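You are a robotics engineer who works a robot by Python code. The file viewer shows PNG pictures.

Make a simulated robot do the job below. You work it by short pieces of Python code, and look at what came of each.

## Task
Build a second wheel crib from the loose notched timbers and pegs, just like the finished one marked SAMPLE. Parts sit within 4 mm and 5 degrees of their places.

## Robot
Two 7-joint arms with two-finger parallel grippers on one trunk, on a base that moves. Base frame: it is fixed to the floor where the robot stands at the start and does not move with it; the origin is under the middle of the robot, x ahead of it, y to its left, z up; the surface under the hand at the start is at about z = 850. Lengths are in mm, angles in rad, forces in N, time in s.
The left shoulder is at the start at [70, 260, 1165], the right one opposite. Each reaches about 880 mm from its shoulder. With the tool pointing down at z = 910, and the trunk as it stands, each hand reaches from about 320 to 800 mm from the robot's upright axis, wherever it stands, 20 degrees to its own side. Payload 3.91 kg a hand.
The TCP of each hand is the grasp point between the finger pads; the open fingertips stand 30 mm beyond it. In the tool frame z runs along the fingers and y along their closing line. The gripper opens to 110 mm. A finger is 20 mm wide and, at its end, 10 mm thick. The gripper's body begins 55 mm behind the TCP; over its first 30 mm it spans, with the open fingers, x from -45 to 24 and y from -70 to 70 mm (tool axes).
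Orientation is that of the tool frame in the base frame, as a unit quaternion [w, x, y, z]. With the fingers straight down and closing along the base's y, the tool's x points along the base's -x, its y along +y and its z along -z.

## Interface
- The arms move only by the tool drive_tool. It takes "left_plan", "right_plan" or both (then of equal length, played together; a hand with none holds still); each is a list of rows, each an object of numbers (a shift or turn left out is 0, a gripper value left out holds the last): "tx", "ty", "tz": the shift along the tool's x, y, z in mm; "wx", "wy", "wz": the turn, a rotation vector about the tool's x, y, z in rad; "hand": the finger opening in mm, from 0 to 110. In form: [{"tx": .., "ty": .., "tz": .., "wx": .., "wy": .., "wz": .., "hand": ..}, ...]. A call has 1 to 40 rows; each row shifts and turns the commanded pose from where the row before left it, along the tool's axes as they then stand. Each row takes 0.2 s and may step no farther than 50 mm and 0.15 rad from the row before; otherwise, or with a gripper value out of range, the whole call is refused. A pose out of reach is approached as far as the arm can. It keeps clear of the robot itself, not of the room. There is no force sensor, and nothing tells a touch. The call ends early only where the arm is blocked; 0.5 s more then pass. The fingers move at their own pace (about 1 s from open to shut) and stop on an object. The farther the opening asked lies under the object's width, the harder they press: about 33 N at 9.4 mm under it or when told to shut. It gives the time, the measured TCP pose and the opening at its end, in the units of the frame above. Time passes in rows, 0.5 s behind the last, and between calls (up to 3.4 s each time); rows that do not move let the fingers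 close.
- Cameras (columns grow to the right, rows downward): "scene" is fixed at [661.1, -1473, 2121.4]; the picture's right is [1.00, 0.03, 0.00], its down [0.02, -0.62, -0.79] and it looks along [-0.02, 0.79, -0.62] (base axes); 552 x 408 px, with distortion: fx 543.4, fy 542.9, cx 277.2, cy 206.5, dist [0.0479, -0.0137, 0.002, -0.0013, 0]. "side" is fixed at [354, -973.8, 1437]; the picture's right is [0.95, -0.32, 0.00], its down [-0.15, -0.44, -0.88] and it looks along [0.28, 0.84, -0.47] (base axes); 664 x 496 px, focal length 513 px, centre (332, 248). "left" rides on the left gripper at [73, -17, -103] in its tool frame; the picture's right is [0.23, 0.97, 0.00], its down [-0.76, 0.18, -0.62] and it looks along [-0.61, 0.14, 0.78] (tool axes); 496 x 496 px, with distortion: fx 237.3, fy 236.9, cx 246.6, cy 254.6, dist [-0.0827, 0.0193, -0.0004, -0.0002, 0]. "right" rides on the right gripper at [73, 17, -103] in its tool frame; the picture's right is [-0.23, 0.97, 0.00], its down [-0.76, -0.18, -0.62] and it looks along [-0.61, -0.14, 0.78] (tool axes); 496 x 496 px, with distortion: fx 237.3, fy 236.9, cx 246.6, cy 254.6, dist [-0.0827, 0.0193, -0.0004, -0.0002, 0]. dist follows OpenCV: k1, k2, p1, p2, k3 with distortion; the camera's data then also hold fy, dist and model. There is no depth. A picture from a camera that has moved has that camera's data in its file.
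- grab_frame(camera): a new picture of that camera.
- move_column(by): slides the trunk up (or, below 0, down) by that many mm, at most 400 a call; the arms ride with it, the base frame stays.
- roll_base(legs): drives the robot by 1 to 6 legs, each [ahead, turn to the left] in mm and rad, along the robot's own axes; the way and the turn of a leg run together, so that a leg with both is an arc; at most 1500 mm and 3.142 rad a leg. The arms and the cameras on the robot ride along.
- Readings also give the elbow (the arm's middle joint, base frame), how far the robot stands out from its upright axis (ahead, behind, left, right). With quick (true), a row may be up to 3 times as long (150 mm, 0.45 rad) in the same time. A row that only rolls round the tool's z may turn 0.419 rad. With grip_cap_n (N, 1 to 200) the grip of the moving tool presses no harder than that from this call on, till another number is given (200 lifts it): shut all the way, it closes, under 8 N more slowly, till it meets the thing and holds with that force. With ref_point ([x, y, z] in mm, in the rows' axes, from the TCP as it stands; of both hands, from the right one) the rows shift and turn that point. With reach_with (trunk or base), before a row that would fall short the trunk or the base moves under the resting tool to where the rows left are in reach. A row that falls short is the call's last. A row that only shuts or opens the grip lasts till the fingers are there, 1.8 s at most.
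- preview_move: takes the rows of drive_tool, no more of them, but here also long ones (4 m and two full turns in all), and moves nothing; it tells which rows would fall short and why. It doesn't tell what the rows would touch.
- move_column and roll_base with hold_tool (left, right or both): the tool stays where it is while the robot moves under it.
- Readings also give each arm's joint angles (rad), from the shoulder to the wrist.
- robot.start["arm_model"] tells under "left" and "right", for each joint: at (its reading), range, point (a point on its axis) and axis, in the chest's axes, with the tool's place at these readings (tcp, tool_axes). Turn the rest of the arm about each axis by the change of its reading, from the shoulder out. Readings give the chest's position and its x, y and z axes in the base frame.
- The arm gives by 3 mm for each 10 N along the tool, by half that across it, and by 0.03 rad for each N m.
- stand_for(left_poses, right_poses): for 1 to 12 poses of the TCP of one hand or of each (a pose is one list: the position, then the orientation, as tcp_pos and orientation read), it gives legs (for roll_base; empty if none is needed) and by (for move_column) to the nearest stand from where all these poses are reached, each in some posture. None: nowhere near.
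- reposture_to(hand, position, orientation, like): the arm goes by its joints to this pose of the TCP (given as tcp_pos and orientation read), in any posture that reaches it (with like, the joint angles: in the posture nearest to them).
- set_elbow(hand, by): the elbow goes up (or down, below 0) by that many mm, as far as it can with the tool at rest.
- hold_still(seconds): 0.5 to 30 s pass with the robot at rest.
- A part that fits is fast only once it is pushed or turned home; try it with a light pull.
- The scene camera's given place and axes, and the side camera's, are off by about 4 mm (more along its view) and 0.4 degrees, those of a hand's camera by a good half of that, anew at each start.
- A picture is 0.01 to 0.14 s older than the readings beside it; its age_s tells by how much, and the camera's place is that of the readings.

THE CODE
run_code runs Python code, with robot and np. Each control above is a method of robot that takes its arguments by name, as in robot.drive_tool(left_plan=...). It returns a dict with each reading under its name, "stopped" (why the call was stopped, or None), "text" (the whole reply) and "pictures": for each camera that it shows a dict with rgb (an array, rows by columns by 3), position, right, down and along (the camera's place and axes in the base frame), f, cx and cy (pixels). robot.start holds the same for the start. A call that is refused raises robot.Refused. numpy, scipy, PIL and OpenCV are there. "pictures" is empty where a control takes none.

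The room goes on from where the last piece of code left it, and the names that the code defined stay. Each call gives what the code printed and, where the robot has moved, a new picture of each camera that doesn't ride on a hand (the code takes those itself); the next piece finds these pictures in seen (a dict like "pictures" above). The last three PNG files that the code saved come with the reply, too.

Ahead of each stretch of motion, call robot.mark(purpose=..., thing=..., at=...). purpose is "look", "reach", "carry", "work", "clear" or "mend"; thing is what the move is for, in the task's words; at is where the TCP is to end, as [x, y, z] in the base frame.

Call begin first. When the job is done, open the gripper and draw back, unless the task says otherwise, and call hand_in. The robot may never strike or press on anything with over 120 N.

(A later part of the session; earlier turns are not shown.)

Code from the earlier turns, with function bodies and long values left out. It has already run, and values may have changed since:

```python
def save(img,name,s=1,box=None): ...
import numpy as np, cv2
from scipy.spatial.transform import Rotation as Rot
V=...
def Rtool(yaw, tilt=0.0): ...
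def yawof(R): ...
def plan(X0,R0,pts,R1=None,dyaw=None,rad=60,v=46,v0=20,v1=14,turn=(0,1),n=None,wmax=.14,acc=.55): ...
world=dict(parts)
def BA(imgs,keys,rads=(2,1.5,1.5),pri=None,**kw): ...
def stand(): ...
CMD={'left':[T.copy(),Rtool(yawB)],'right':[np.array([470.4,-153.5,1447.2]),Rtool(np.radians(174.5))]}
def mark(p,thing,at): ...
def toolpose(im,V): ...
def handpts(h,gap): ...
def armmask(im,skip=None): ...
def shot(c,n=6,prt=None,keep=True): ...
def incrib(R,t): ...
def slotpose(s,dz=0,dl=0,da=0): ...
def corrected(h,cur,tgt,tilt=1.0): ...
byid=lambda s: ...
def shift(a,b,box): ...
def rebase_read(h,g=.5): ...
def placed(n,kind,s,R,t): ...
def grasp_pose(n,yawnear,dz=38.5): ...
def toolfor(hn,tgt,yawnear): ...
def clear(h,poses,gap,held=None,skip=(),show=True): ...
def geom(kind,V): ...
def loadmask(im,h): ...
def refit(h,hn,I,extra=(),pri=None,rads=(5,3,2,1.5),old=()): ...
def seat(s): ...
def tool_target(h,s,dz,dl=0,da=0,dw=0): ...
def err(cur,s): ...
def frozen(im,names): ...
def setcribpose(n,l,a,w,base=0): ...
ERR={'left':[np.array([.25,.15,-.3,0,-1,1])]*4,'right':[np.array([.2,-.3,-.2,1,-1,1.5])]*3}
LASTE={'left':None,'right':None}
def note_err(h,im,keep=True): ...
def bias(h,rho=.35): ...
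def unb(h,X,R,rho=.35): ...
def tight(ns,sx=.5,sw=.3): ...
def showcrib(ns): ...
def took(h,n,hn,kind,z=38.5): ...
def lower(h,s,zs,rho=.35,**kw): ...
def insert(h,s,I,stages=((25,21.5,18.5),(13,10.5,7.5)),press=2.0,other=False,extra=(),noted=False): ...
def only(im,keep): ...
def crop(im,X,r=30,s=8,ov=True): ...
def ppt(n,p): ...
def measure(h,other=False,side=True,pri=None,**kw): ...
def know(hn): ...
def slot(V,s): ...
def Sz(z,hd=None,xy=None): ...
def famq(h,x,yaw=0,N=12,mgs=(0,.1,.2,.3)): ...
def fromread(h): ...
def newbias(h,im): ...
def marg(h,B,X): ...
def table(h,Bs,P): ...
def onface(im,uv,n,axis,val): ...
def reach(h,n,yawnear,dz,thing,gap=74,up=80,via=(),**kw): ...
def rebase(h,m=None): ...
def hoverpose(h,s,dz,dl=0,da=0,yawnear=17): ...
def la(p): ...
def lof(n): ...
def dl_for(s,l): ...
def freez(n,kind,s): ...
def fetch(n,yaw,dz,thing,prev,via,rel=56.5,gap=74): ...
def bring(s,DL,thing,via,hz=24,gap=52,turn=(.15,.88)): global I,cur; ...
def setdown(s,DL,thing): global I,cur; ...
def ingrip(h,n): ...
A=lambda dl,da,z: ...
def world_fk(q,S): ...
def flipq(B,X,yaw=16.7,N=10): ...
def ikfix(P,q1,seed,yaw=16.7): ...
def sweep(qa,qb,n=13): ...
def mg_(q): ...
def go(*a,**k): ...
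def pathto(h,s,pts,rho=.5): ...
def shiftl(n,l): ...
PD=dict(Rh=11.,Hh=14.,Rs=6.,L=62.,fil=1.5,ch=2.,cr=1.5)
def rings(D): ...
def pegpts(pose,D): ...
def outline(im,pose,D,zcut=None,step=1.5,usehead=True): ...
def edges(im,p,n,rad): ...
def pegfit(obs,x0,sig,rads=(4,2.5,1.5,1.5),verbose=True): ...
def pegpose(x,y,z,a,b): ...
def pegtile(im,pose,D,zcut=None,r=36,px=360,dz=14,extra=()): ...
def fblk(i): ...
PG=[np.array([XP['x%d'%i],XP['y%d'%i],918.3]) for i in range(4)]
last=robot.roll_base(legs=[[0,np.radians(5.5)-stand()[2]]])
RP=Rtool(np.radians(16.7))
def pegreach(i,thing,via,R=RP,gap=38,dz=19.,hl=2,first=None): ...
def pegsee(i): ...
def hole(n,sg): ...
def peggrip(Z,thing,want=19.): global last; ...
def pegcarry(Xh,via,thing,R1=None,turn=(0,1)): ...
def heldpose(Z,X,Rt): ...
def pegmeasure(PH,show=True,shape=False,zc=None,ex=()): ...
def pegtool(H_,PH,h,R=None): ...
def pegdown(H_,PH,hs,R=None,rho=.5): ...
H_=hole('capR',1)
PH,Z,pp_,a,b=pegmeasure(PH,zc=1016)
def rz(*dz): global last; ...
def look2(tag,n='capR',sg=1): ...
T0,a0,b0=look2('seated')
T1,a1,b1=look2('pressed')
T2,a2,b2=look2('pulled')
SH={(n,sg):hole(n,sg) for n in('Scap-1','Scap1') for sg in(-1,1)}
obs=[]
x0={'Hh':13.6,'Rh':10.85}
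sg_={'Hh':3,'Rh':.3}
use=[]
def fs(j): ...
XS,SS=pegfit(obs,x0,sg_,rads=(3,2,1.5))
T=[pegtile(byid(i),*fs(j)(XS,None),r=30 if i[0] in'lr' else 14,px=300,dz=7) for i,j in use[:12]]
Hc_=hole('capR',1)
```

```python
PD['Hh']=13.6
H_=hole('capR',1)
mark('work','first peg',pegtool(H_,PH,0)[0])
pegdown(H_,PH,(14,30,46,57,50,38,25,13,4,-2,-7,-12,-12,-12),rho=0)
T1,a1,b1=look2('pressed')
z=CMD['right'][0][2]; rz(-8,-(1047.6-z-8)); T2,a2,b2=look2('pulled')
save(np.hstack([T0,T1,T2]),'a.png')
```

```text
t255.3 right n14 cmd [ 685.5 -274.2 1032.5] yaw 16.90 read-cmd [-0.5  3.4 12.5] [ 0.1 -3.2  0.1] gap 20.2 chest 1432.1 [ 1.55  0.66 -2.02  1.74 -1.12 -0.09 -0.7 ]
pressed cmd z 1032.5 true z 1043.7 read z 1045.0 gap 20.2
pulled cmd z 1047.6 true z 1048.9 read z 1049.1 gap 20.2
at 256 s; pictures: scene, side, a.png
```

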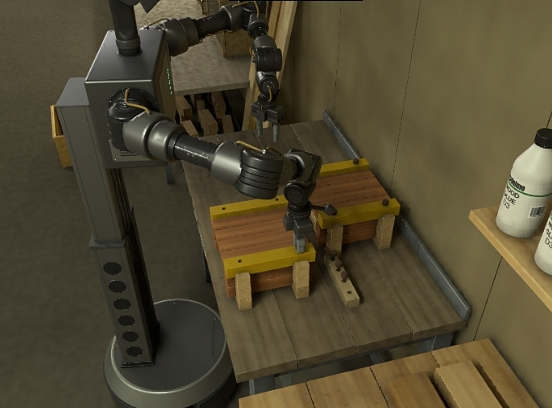

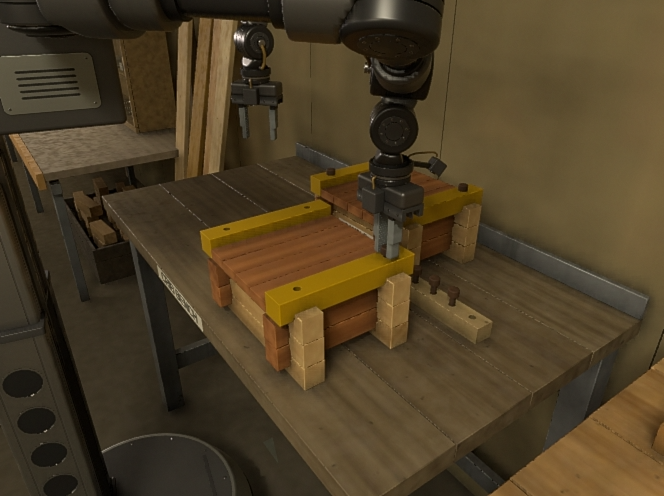

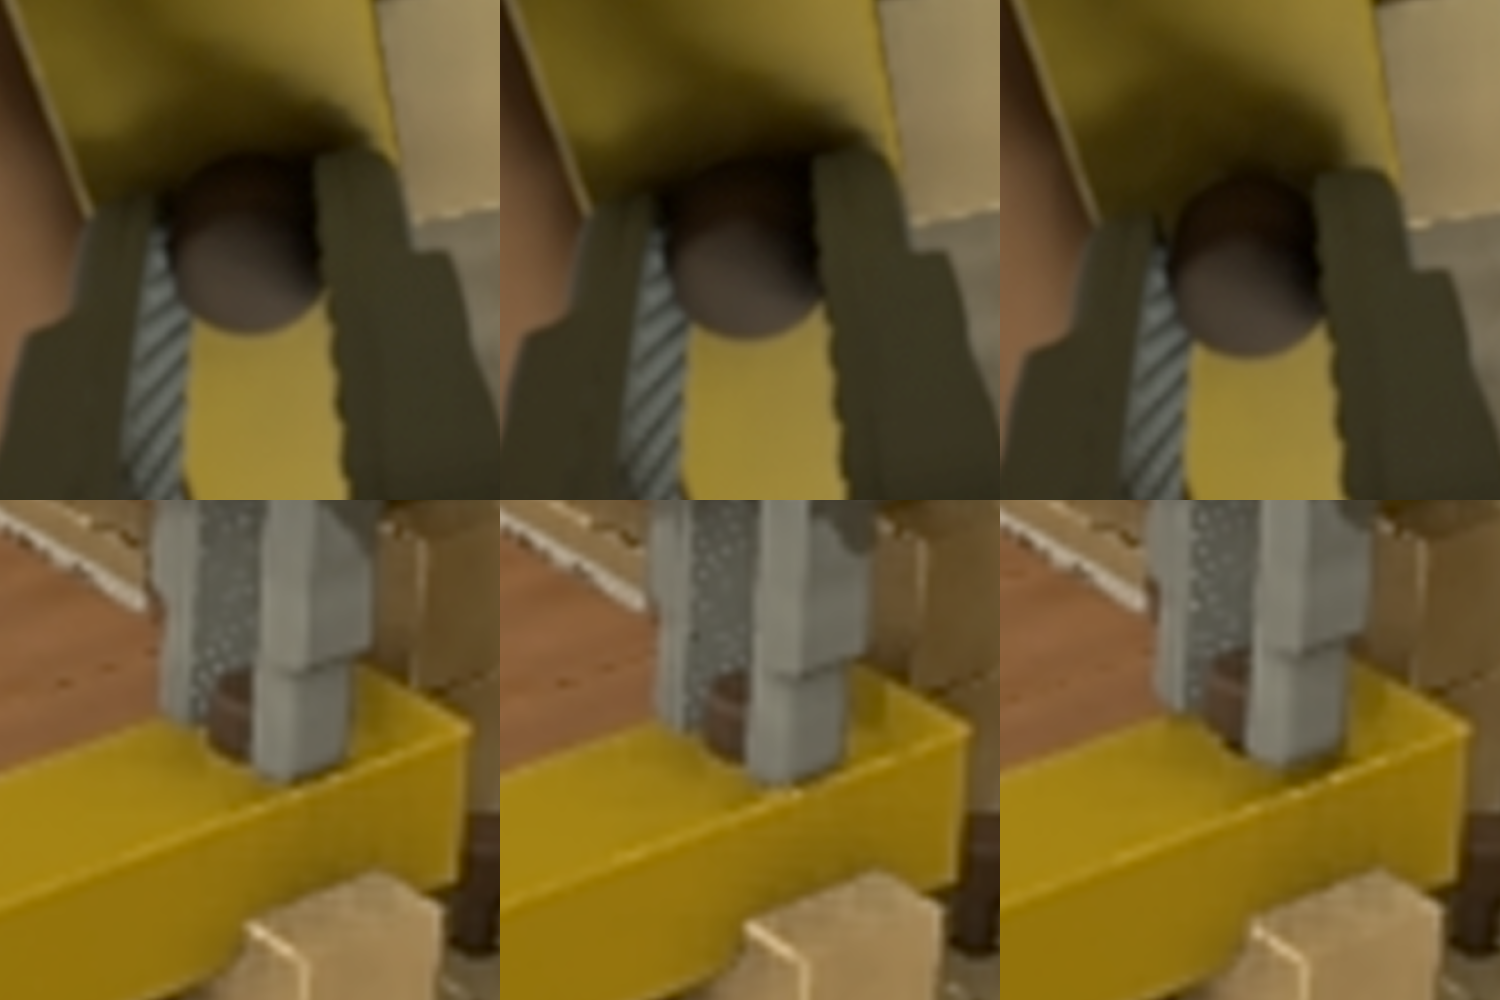

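```python
mark('work','first peg',pegtool(H_,PH,0)[0]); rz(4,3.5)
def letgo(thing):
    def f():
        global last
        mark('clear',thing,CMD['right'][0]+[0,0,35]); last=robot.drive_tool(right_plan=[dict(hand=38)])
    return f
ERR['right'][:]=[np.array([-.8,1.,1.3,-.5,2,-3])]; LASTE['right']=None
X0=CMD['right'][0]
a,Z=pegreach(2,'second peg',[X0+[0,0,42],[770,-274,1068]],first=letgo('first peg'),dz=18.5)
```

```text
clear right capR:20 capR:34 capR:28 capR:47 pegs:54 pegs:21 pegs:0 pegs:0
t259.7 right n8 cmd [ 828.4 -274.9  935.5] yaw 16.87 read-cmd [ 0.2  2.6 -0.1] [-0.2  0.  -3.3] gap 38.2 chest 1432.2 [ 1.3   0.23 -2.19  0.6  -0.93  0.37 -1.18]
fit: [('ri224', 595, 0.28)]
true-cmd [ 0.2  2.5  0.3 -0.8  0.8 -4.1]
expected in tool [-1.38  1.15 17.55]
pegfit [('ri224', 69, 0.19)]
seen in tool {'x': np.float64(-1.37), 'y': np.float64(0.55), 'z': np.float64(18.52)}
at 260 s; pictures: scene, side, a.png
```

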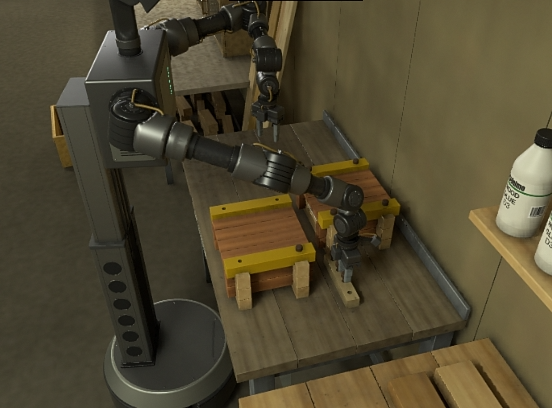

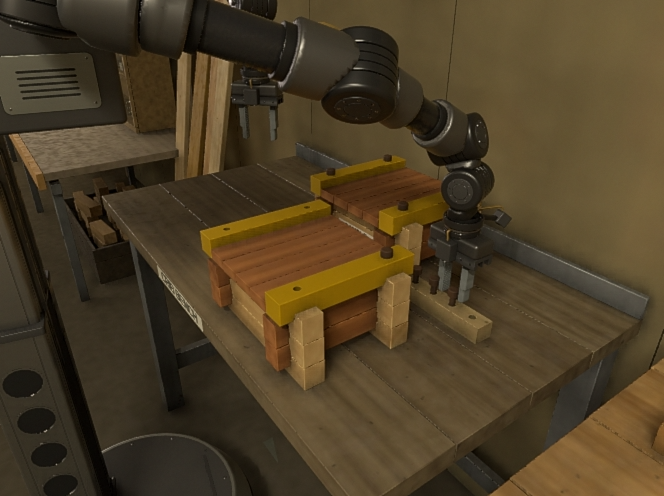

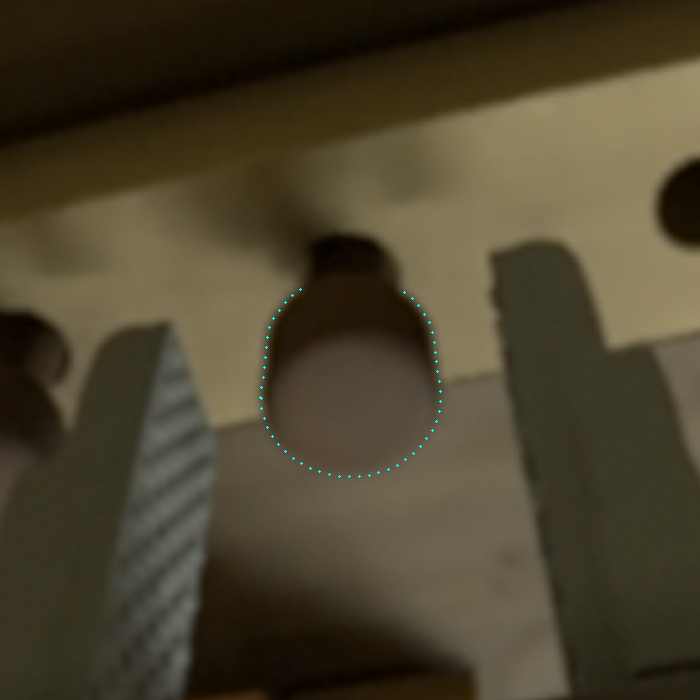

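```python
Z['z']=18.1
PH=peggrip(Z,'second peg')
H_=hole('capL',1); Xh,Rh=unb('right',*pegtool(H_,PH,55.4+9),0)
pegcarry(Xh,[[762,-198,1112],Xh+[34,-38,16]],'second peg')
PH,Z,pp_,a,b=pegmeasure(PH,ex=['capL']); print(hole('capL',1)); showcrib(['capL'])
```

```text
gap 20.2 [0 0 0]
clear right pegs:0 pegs:7 pegs:27 pegs:64 capR:72 capR:68 capR:75 Scap1:77 Scap1:87 capL:89 capL:77 capL:71 capL:65
t263.7 right n13 cmd [ 615.   -30.5 1107.8] yaw 16.70 read-cmd [0.5 2.1 1.3] [ 0.3 -2.  -2.6] gap 20.2 chest 1430.4 [ 1.68  0.09 -1.94  1.81 -1.2   0.02 -0.06]
fit: [('ri225', 1143, 0.38), ('si226', 1593, 0.24)]
pegfit [('ri225', 44, 0.32), ('si226', 31, 0.33)]
true-cmd [ 0.   1.7  0.3  0.8 -2.9 -1.9] {'x': -1.48, 'y': 0.14, 'z': 18.46, 'a': -8.32, 'b': 16.0} head top 1089.6 tip [ 615.1  -29.6 1020.6]
[ 612.89  -29.07 1012.5 ]
capL [-128.79   -0.59] yaw -1.8 |
at 264 s; pictures: scene, side, a.png
```

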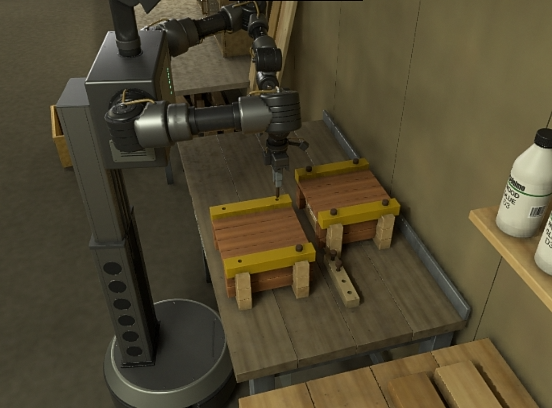

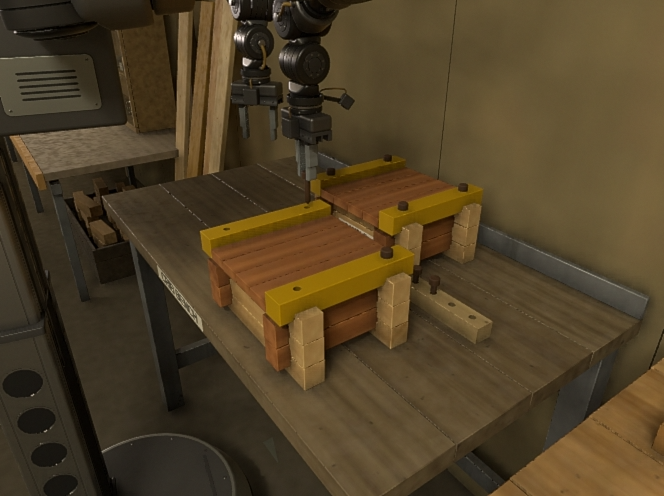

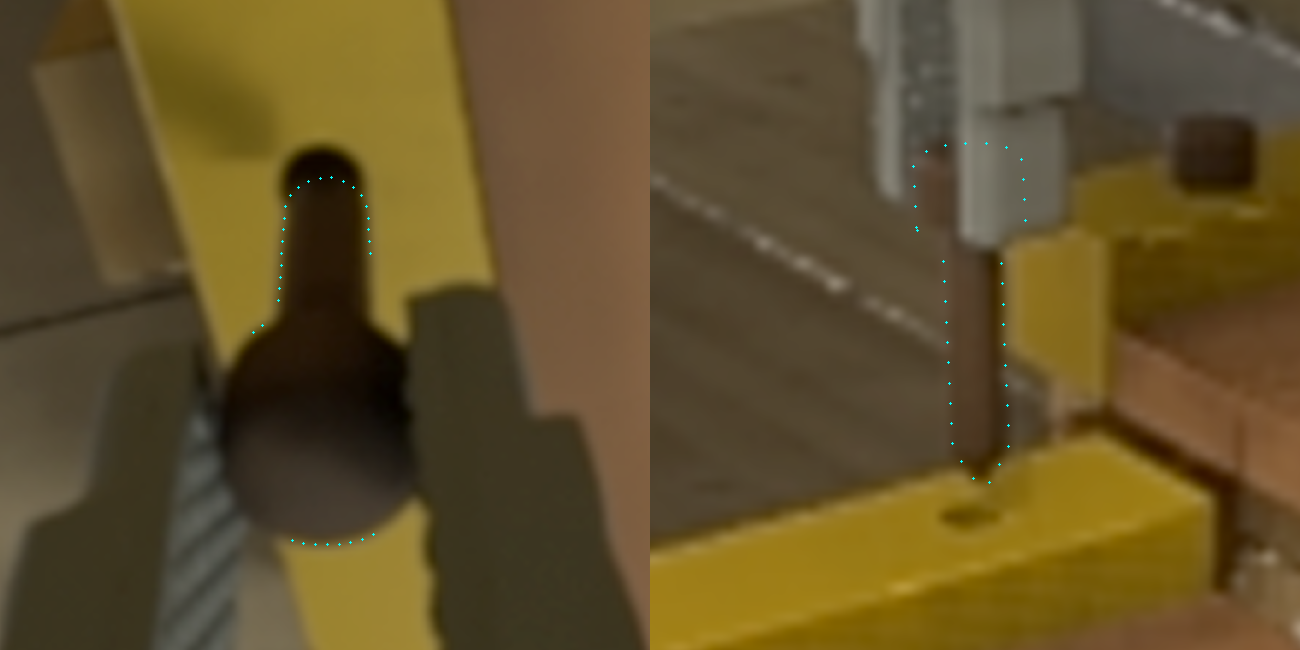

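```python
PH['b']*=.6; PH['a']*=.5
def peghome(n,sg,thing,R=None):
    global PH
    H_=hole(n,sg); ERR['right'][:]=ERR['right'][-2:]
    mark('work',thing,pegtool(H_,PH,0,R)[0])
    pegdown(H_,PH,(58,50,41,31,22,14,7,2,-1.5,-4),R=R,rho=.6)
    T,a,b=look2('home',n,sg); X,Rt=toolpose(a,V); print('head top %.1f'%heldpose(PH,X,Rt)[1][2]); save(T,'a.png')
peghome('capL',1,'second peg')
```

```text
t266.0 right n10 cmd [ 613.9  -30.3 1040.3] yaw 16.84 read-cmd [-0.2  3.8  3.7] [ 0.8 -4.2 -2.7] gap 20.2 chest 1430.3 [ 1.55  0.06 -2.    1.71 -1.14 -0.08 -0.13]
home cmd z 1040.3 true z 1042.7 read z 1044.0 gap 20.2
head top 1024.3
at 266 s; pictures: scene, side, a.png
```

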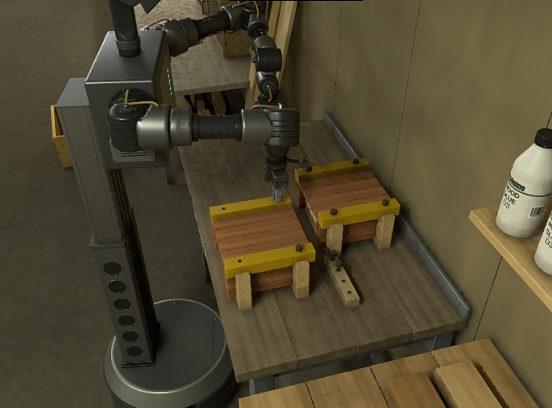

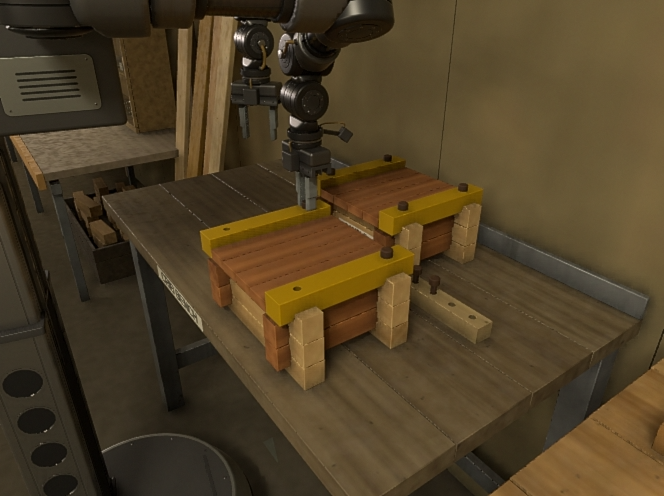

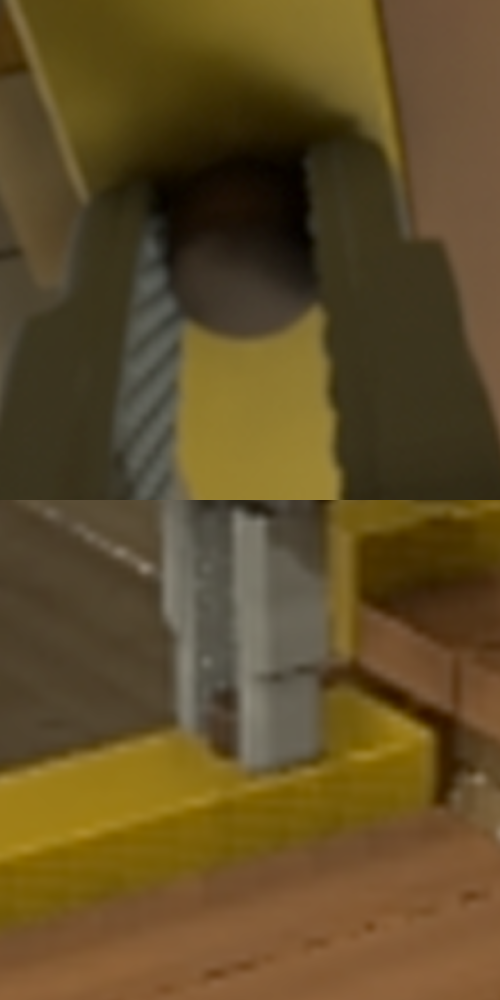

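```python
def Rtilt(yaw,tilt): return Rtool(np.radians(yaw))@Rot.from_rotvec([0,np.radians(tilt),0]).as_matrix()
for i,yaw,tl in((1,16.7,0),(1,0,0),(1,-20,0),(1,-73,0),(0,-73,0),(0,-73,-10),(0,-73,10),(0,-73,-14),(0,-80,-10),(0,-66,-10)):
    R=Rtilt(yaw,tl); X=PG[i]+[0,0,-5]-R@[0,0,24]
    print(i,yaw,tl,R[:,2].round(2),end=' '); clear('right',[(X,R),(X+[0,0,25],R),(X+[0,0,50],R)],38,skip=('pegs','blk'))
X0,R0=CMD['right']
for n,sg,R in(('capL',-1,RP),('capR',-1,Rtilt(-73,-10))):
    Xh=hole(n,sg)+[0,0,69+7-5]-R@[0,0,24]
    ps=plan(X0,R0,[X0+[0,0,40],Xh+[90,-20 if n=='capL' else 60,8],Xh,Xh-[0,0,65]],R,rad=20,turn=(0,.6)); print(n,go(right=ps,preview=True))
```

```text
1 16.7 0 [ 0.  0. -1.] clear right pegs:0 pegs:12 pegs:37
1 0 0 [ 0.  0. -1.] clear right pegs:0 pegs:12 pegs:37
1 -20 0 [ 0.  0. -1.] clear right pegs:0 pegs:12 capR:33
1 -73 0 [ 0.  0. -1.] clear right pegs:7 pegs:14 capR:37
0 -73 0 [ 0.  0. -1.] clear right Stop-1:6 Scap1:10 Stop-1:20
0 -73 -10 [-0.05  0.17 -0.98] clear right pegs:7 pegs:13 Stop-1:22
0 -73 10 [ 0.05 -0.17 -0.98] clear right Stop-1:0 Scap1:0 Spegs:8
0 -73 -14 [-0.07  0.23 -0.97] clear right pegs:7 pegs:12 Stop-1:21
0 -80 -10 [-0.03  0.17 -0.98] clear right pegs:5 pegs:12 Stop-1:24
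0 -66 -10 [-0.07  0.16 -0.98] clear right pegs:5 pegs:12 Stop-1:18
capL every row is in reach
capR every row is in reach
at 266 s; pictures: scene, side
```

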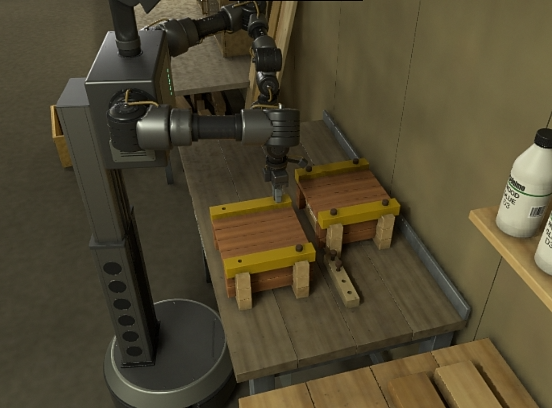

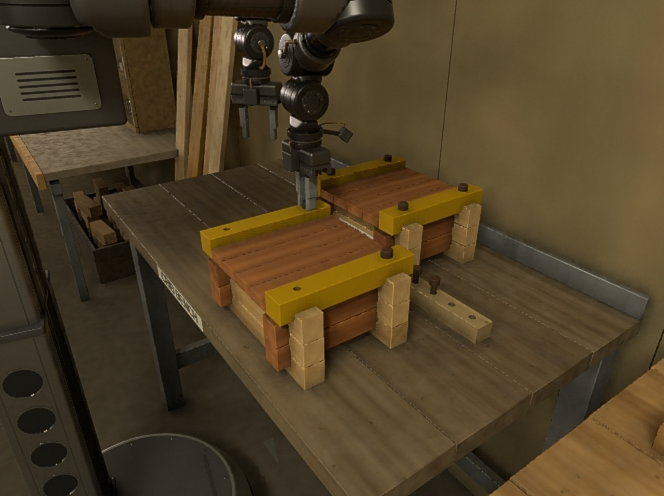

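```python
def dparts(Pw,names):
    best=(1e9,'')
    for n in names:
        R,t=world[n]['pose'](V,None); Q=(Pw-t)@R
        for b in geom(world[n]['kind'],V)[2]:
            b=np.array(b); d=np.linalg.norm(np.maximum(np.maximum(b[0]-Q,Q-b[1]),0),axis=1).min(); best=min(best,(d,n))
    for k,p in list(SH.items())+[('myRF',hole('capR',1)),('myLF',hole('capL',1))]:
        Q=Pw-p; d=np.hypot(np.maximum(np.hypot(Q[:,0],Q[:,1])-11,0),np.maximum(Q[:,2]-15,0)).min(); best=min(best,(d,str(k)))
    return best
NS=[n for n in world if n!='blk']
def clr(ps,gap=38): 
    Hp=handpts('right',gap); o=[dparts(Hp@R.T+X,NS) for X,R in ps]; print(' '.join('%s:%.0f'%(n,d) for d,n in o)); return [d for d,n in o]
for i,yaw,tl in((1,16.7,0),(1,0,0),(1,-73,0),(0,-73,0),(0,-73,-10),(0,-73,-14),(0,-80,-10),(0,-85,-12)):
    R=Rtilt(yaw,tl); X=PG[i]+[0,0,-5]-R@[0,0,24]
    print(i,yaw,tl,end=' '); clr([(X+[0,0,z],R) for z in(0,15,30,50)])
```

```text
1 16.7 0 Stop-1:14 Stop-1:25 Scap1:35 Scap1:45
1 0 0 Stop-1:12 Scap1:23 Scap1:25 Scap1:38
1 -73 0 pl4:21 capR:21 capR:23 capR:37
0 -73 0 Stop-1:6 Scap1:8 Scap1:13 Stop-1:20
0 -73 -10 Stop-1:13 capR:21 capR:21 Stop-1:22
0 -73 -14 Stop-1:17 capR:21 capR:21 Stop-1:21
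0 -80 -10 Stop-1:13 capR:18 capR:19 Stop-1:24
0 -85 -12 pl4:14 pl4:16 capR:19 Stop-1:26
at 266 s; pictures: none, as the robot has not moved
```

```python
def pegreach2(i,thing,prev,via,R,gz=24.,depth=5.,turn=(0,1),up=(0,0,75)):
    global last
    X0,R0=CMD['right']; X0=X0+R0@[0,0,-2.5]
    Xg,Rg=unb('right',PG[i]-[0,0,depth]-R@[0,0,gz],R,0)
    ps=plan(X0,R0,[X0+[0,0,40]]+via+[Xg+up,Xg],Rg,rad=35,v1=12,turn=turn)
    c=clr(ps); assert min(c[1:])>11
    old=CMD['right']; CMD['right']=[X0,R0]; t_=go(right=ps,preview=True)
    if 'every row' not in t_: CMD['right']=old; raise RuntimeError(t_)
    mark('clear',prev,X0+[0,0,40]); last=robot.drive_tool(right_plan=[dict(tz=-2.5,hand=38),dict(hand=38)])
    mark('reach',thing,Xg); go(right=ps)
    return pegsee(i)
LASTE['right']=None
a,Z=pegreach2(1,'third peg','second peg',[[745,-180,1080]],RP,up=(0,-2,95))
```

```text
myLF:11 myLF:25 capL:47 pl3:59 Scap1:49 Scap1:37 Stop-1:49 Stop-1:55 Scap1:41 Stop-1:26 Stop-1:16
t269.1 right n11 cmd [ 812.8 -227.8  937. ] yaw 16.87 read-cmd [ 0.3  2.6 -0.2] [ 3.4  3.5 -1.4] gap 38.2 chest 1431.9 [ 1.35  0.2  -2.24  0.76 -0.89  0.32 -1.01]
fit: [('ri229', 706, 0.22)]
true-cmd [ 0.4  2.  -1.   2.8  2.6 -1.6]
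expected in tool [-0.2  -0.06 17.73]
pegfit [('ri229', 70, 0.22)]
seen in tool {'x': np.float64(-0.05), 'y': np.float64(-0.07), 'z': np.float64(18.27)}
at 269 s; pictures: scene, side, a.png
```

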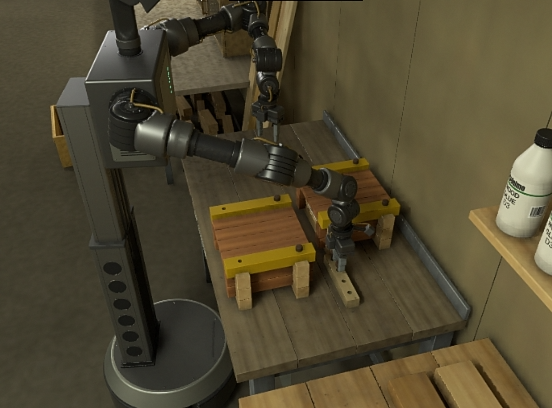

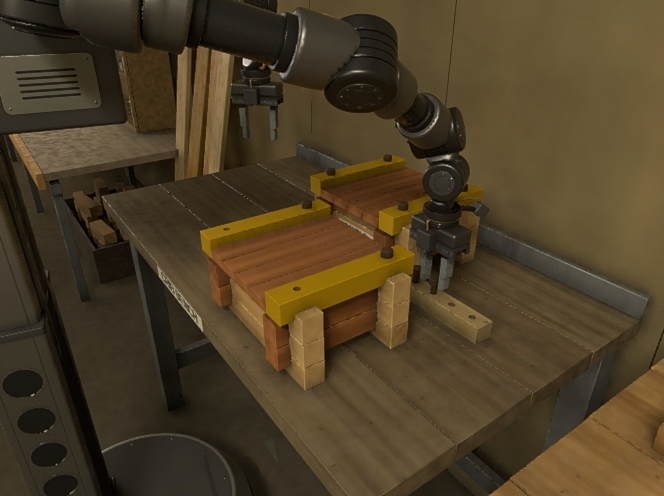

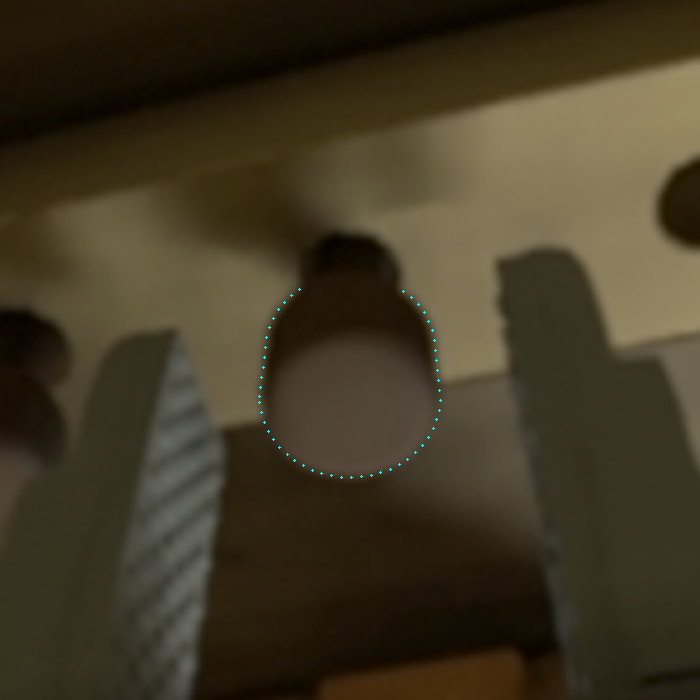

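```python
Z['z']=18.1
PH=peggrip(Z,'third peg')
H_=hole('capL',-1); Xh,Rh=unb('right',*pegtool(H_,PH,55.4+7),0)
pegcarry(Xh,[[735,-192,1112],Xh+[50,-10,9]],'third peg')
PH,Z,pp_,a,b=pegmeasure(PH,ex=['capL']); print(hole('capL',-1)); showcrib(['capL'])
```

```text
gap 20.2 [0 0 0]
clear right pegs:0 pegs:9 pegs:29 Spegs:61 Stop-1:62 capR:57 capR:70 capR:87 pl2:91 pl2:91 capL:80 capL:73 capL:71 capL:67 capL:64
t273.4 right n15 cmd [ 440.4  -82.4 1106.7] yaw 16.70 read-cmd [-1.1  2.1  1.3] [-0.3  2.  -0.3] gap 20.2 chest 1432.1 [ 1.69 -0.06 -2.01  2.46 -1.19 -0.26  0.67]
fit: [('ri230', 969, 0.17), ('si231', 1595, 0.24)]
pegfit [('ri230', 44, 0.22), ('si231', 35, 0.28)]
true-cmd [-1.6  3.  -0.   0.1  1.3 -0.9] {'x': -0.52, 'y': -0.03, 'z': 18.56, 'a': 2.92, 'b': 13.15} head top 1088.1 tip [ 439.   -79.1 1019.1]
[ 440.44  -80.04 1012.5 ]
capL [-129.15   -0.58] yaw -1.3 |
at 273 s; pictures: scene, side, a.png
```

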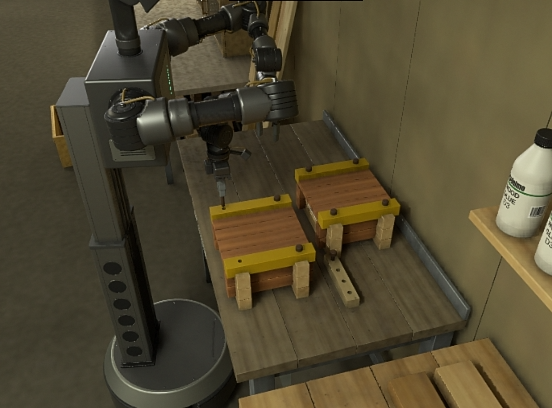

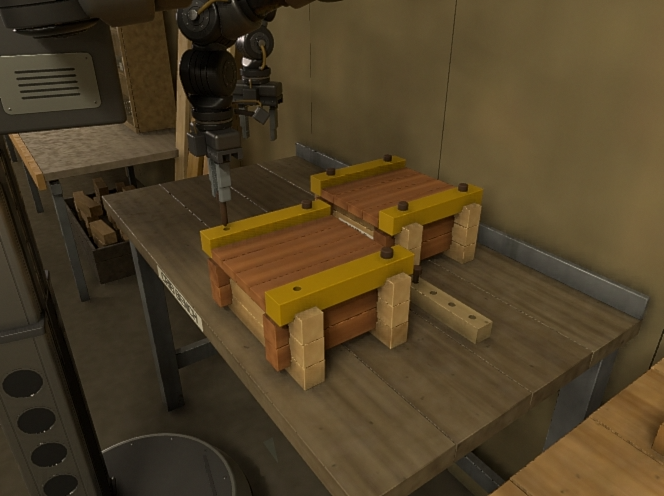

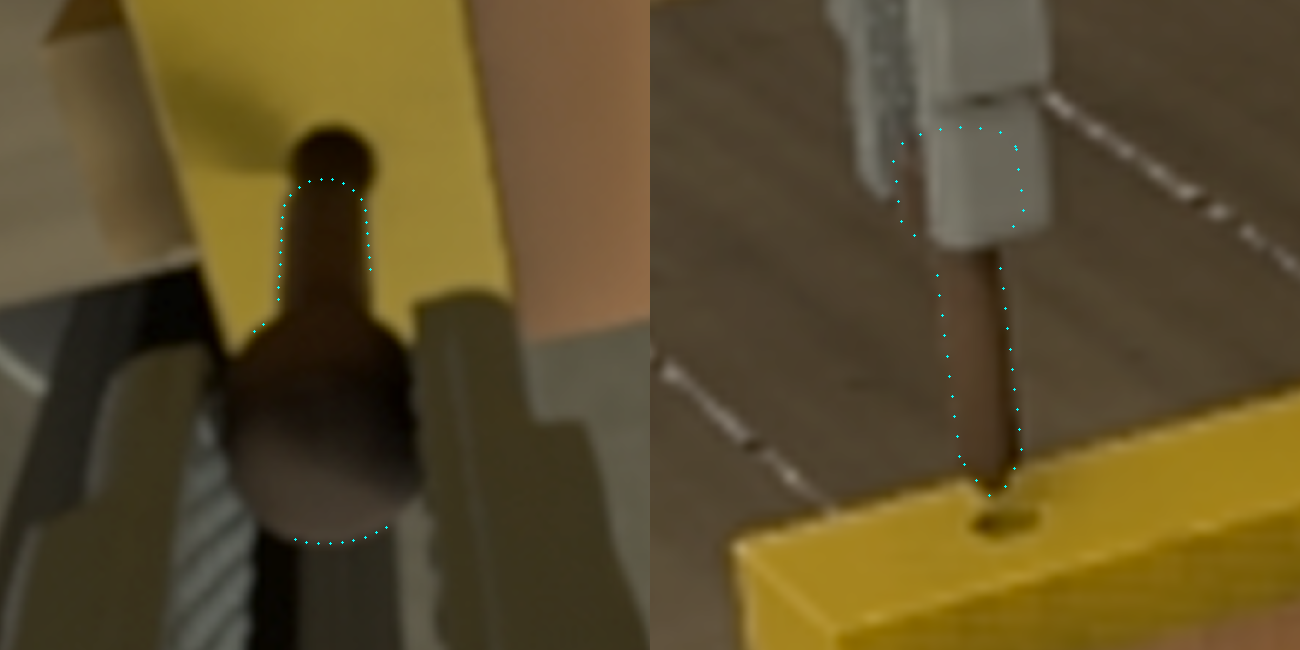

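```python
PH['b']*=.7
peghome('capL',-1,'third peg')
```

```text
t275.7 right n10 cmd [ 441.9  -82.9 1040.9] yaw 16.76 read-cmd [-0.6  2.1  3.2] [ 1.5 -4.4 -1.3] gap 20.2 chest 1431.8 [ 1.52 -0.04 -2.11  2.32 -1.2  -0.4   0.54]
home cmd z 1040.9 true z 1044.1 read z 1044.1 gap 20.2
head top 1025.5
at 276 s; pictures: scene, side, a.png
```

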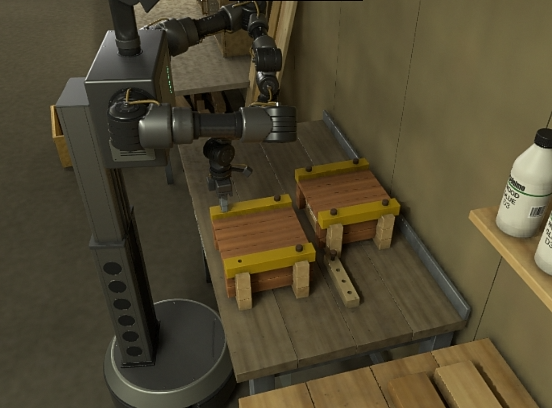

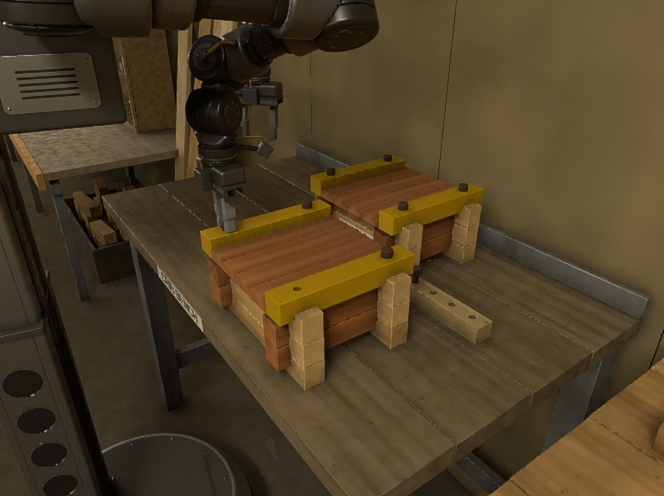

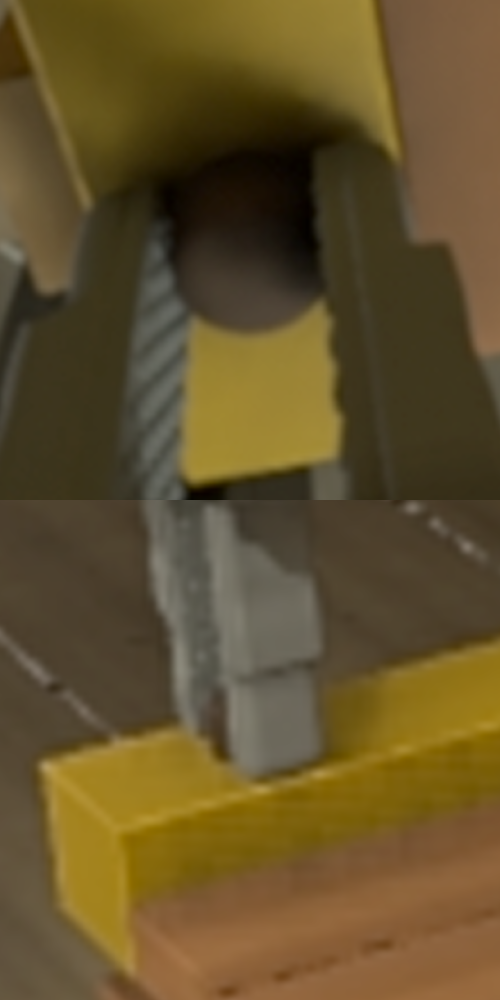

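```python
RT=Rtilt(-73,-12); LASTE['right']=None
X0,R0=CMD['right']; Xg=PG[0]-[0,0,4]-RT@[0,0,24.5]
ps=plan(X0,R0,[X0+[0,0,40],[730,-185,1082],Xg+[2,-8,95],Xg],RT,rad=35,v1=12,turn=(.1,.75))
print([(round(np.degrees(yawof(R))),round(np.degrees(np.arccos(min(1,-R[2,2]))))) for X,R in ps]); c=clr(ps)
assert np.allclose(ps[-1][1],RT,atol=1e-6) and min(c[1:])>11
a,Z=pegreach2(0,'fourth peg','third peg',[[730,-185,1082]],RT,gz=24.5,depth=4,turn=(.1,.75),up=(2,-8,95))
```

```text
[(17, 0), (14, 0), (6, 1), (-2, 2), (-10, 4), (-18, 5), (-26, 6), (-33, 7), (-41, 8), (-49, 9), (-57, 10), (-65, 11), (-73, 12), (-73, 12), (-73, 12), (-73, 12), (-73, 12)]
capL:24 capL:38 capL:38 capL:41 capL:48 capL:58 pl2:58 pl2:58 pl2:58 pl3:58 Scap1:56 Scap1:43 Scap1:42 Stop-1:28 Stop-1:25 capR:21 Stop-1:16
capL:27 capL:41 capL:40 capL:43 capL:49 capL:59 pl3:59 pl3:59 pl3:59 pl3:59 Scap1:56 Scap1:43 Scap1:43 Stop-1:31 capR:26 capR:21 Stop-1:17
t280.1 right n17 cmd [ 800.1 -184.9  938.8] yaw -72.91 read-cmd [ 0.5  3.8 -1.8] [-3.2  2.7  0.5] gap 38.3 chest 1431.9 [ 1.31  0.23 -2.1   0.77 -0.87  0.4   0.5 ]
fit: [('ri234', 879, 0.37)]
true-cmd [-0.5  3.4 -1.7 -4.   3.8 -0.8]
expected in tool [-0.38  0.34 19.22]
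pegfit [('ri234', 69, 0.17)]
seen in tool {'x': np.float64(-0.96), 'y': np.float64(-0.11), 'z': np.float64(19.16)}
at 280 s; pictures: scene, side, a.png
```

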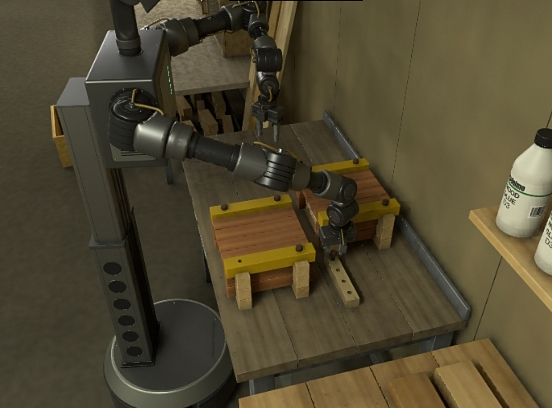

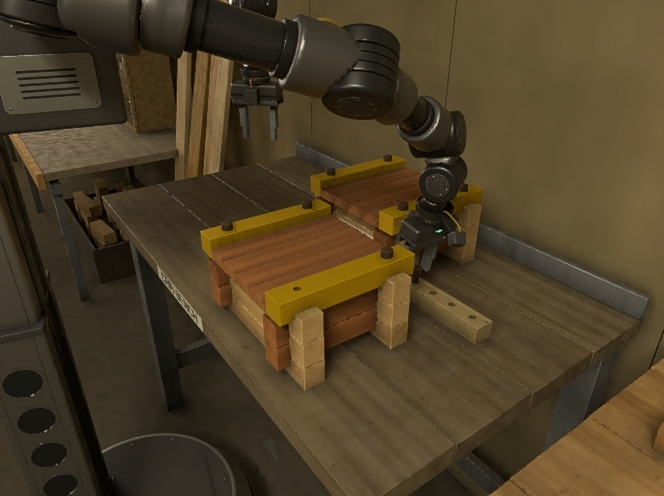

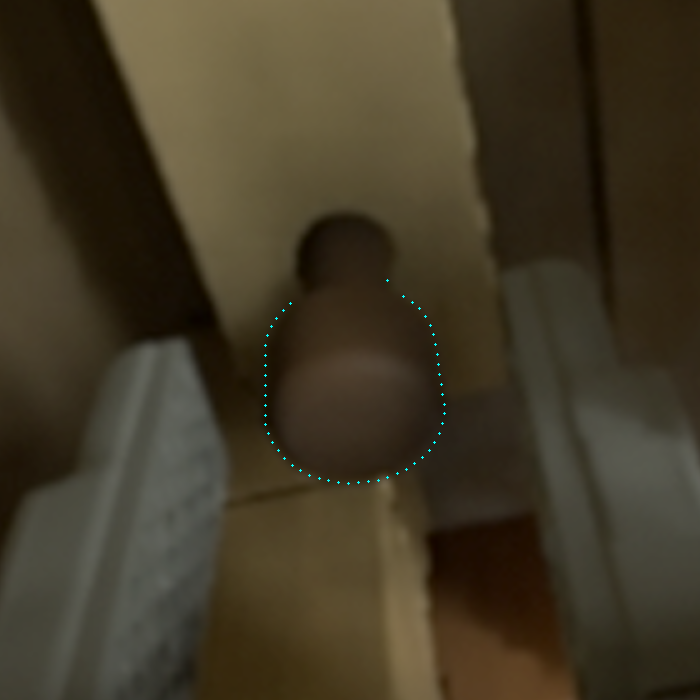

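```python
Xt,Rt=toolpose(a,V); w=Rot.from_matrix(Rt.T@np.diag([1,-1,-1.])@np.eye(3)).as_rotvec()
zt_=Rt.T@[0,0,-1.]; print(zt_)
last=robot.drive_tool(right_plan=[dict(hand=0)]); print('gap',last['right_finger_gap'])
PH=dict(x=Z['x'],y=0.,z=Z['z'],a=0.,b=float(np.arctan2(zt_[0],zt_[2])*1e3)); print(PH,heldpose(PH,np.zeros(3),RT)[0][:,2])
H_=hole('capR',-1); Xh,Rh=unb('right',*pegtool(H_,PH,55.4+7,RT),0)
X0,R0=CMD['right']
pre=[(X0+[0,0,z],R0) for z in(8,22,42)]+plan(X0+[0,0,42],R0,[X0+[0,0,95],[722,-200,1114],Xh+[45,40,9],Xh],Rh,rad=40,v0=28)
c=clr(pre,22); tip=[dparts(np.array([heldpose(PH,X,R)[1]-[0,0,69]]),NS) for X,R in pre]; print([(n,round(d)) for d,n in tip])
assert min(c)>11
pegcarry(Xh,[[722,-200,1114],Xh+[45,40,9]],'fourth peg',R1=Rh)
PH,Z,pp_,a,b=pegmeasure(PH,ex=['capR']); print(hole('capR',-1)); showcrib(['capR'])
```

```text
[ 0.2  -0.    0.98]
gap 20.0
{'x': np.float64(-0.9618803262370422), 'y': 0.0, 'z': np.float64(19.1550781537053), 'a': 0.0, 'b': 204.8222174045897} [ 0. -0.  1.]
capR:21 capR:21 Stop-1:24 Stop-1:24 Scap1:46 capR:57 myRF:69 myRF:64 myRF:65 capR:72 capR:70 capR:67 capR:64
[('Ssill-1', 35), ('Ssill-1', 35), ('Ssill-1', 35), ('Smid-1', 35), ('Stop-1', 42), ('pl4', 36), ('pl4', 31), ('capR', 32), ('capR', 24), ('capR', 18), ('capR', 14), ('capR', 11), ('capR', 8)]
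clear right pegs:0 pegs:9 Stop-1:24 Stop-1:24 Scap1:46 capR:57 capR:74 capR:74 capR:72 capR:72 capR:70 capR:67 capR:64
t284.1 right n13 cmd [ 514.8 -333.1 1107.7] yaw -72.91 read-cmd [-0.2  3.   1.8] [-5.   3.3  0.7] gap 20.0 chest 1431.9 [ 1.65  1.16 -1.99  2.4  -1.14 -0.11  0.98]
fit: [('ri235', 1102, 0.15), ('si236', 1299, 0.23)]
pegfit [('ri235', 64, 0.25), ('si236', 40, 0.36)]
true-cmd [-0.6  2.5  1.1 -5.5  3.5 -0.3] {'x': -1.94, 'y': -0.06, 'z': 20.1, 'a': -3.54, 'b': 234.8} head top 1089.5 tip [ 512.7 -327.  1020.6]
[ 513.25 -325.18 1012.23]
capR [125.94  -1.15] yaw 5.7 |
at 284 s; pictures: scene, side, a.png
```

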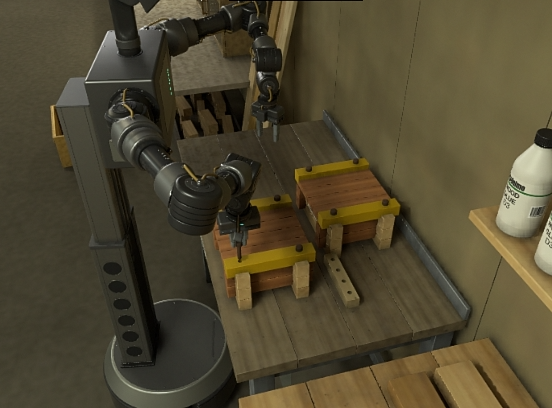

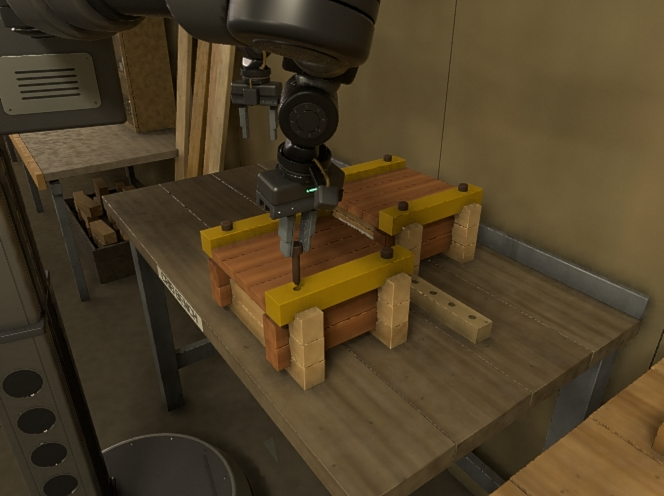

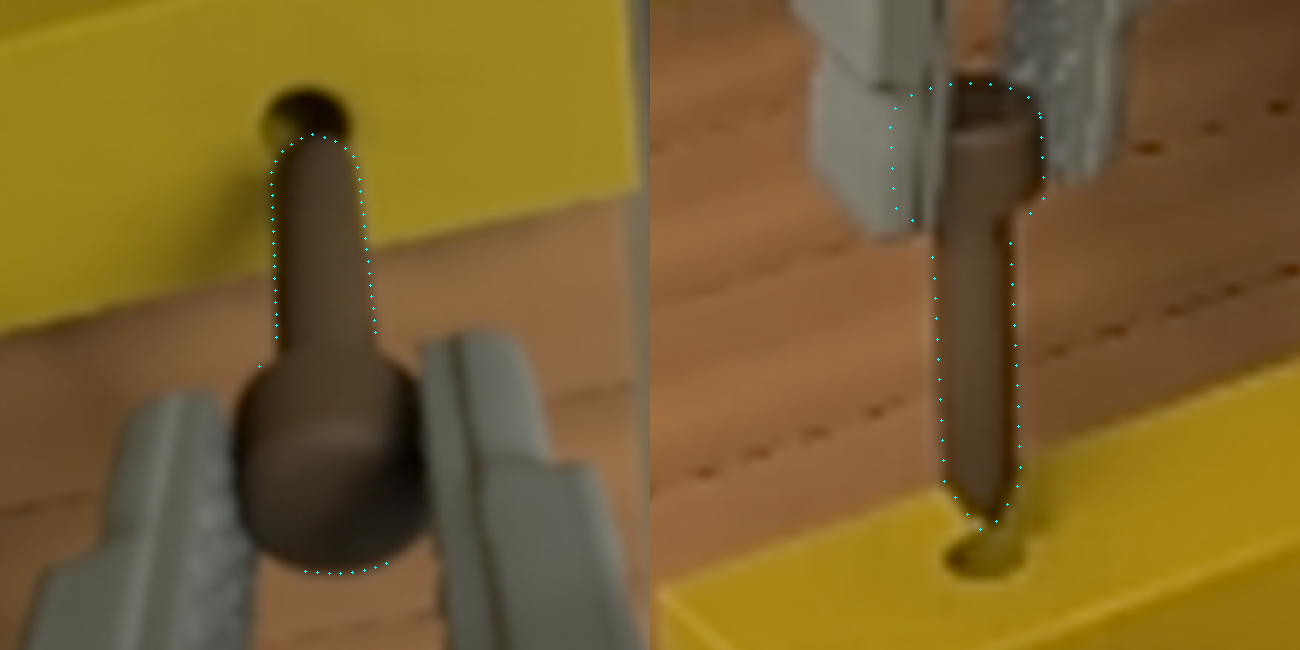

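```python
PH.update(x=-1.4,z=19.3,b=218.,a=-2.)
peghome('capR',-1,'fourth peg',R=RT)
```

```text
t286.2 right n10 cmd [ 515.3 -332.7 1039.8] yaw -72.91 read-cmd [0.3 2.3 6. ] [-3.4 -0.4  0.7] gap 20.0 chest 1433.4 [ 1.45  1.13 -2.01  2.27 -1.   -0.25  0.82]
home cmd z 1039.8 true z 1045.1 read z 1045.8 gap 20.0
head top 1026.5
at 286 s; pictures: scene, side, a.png
```

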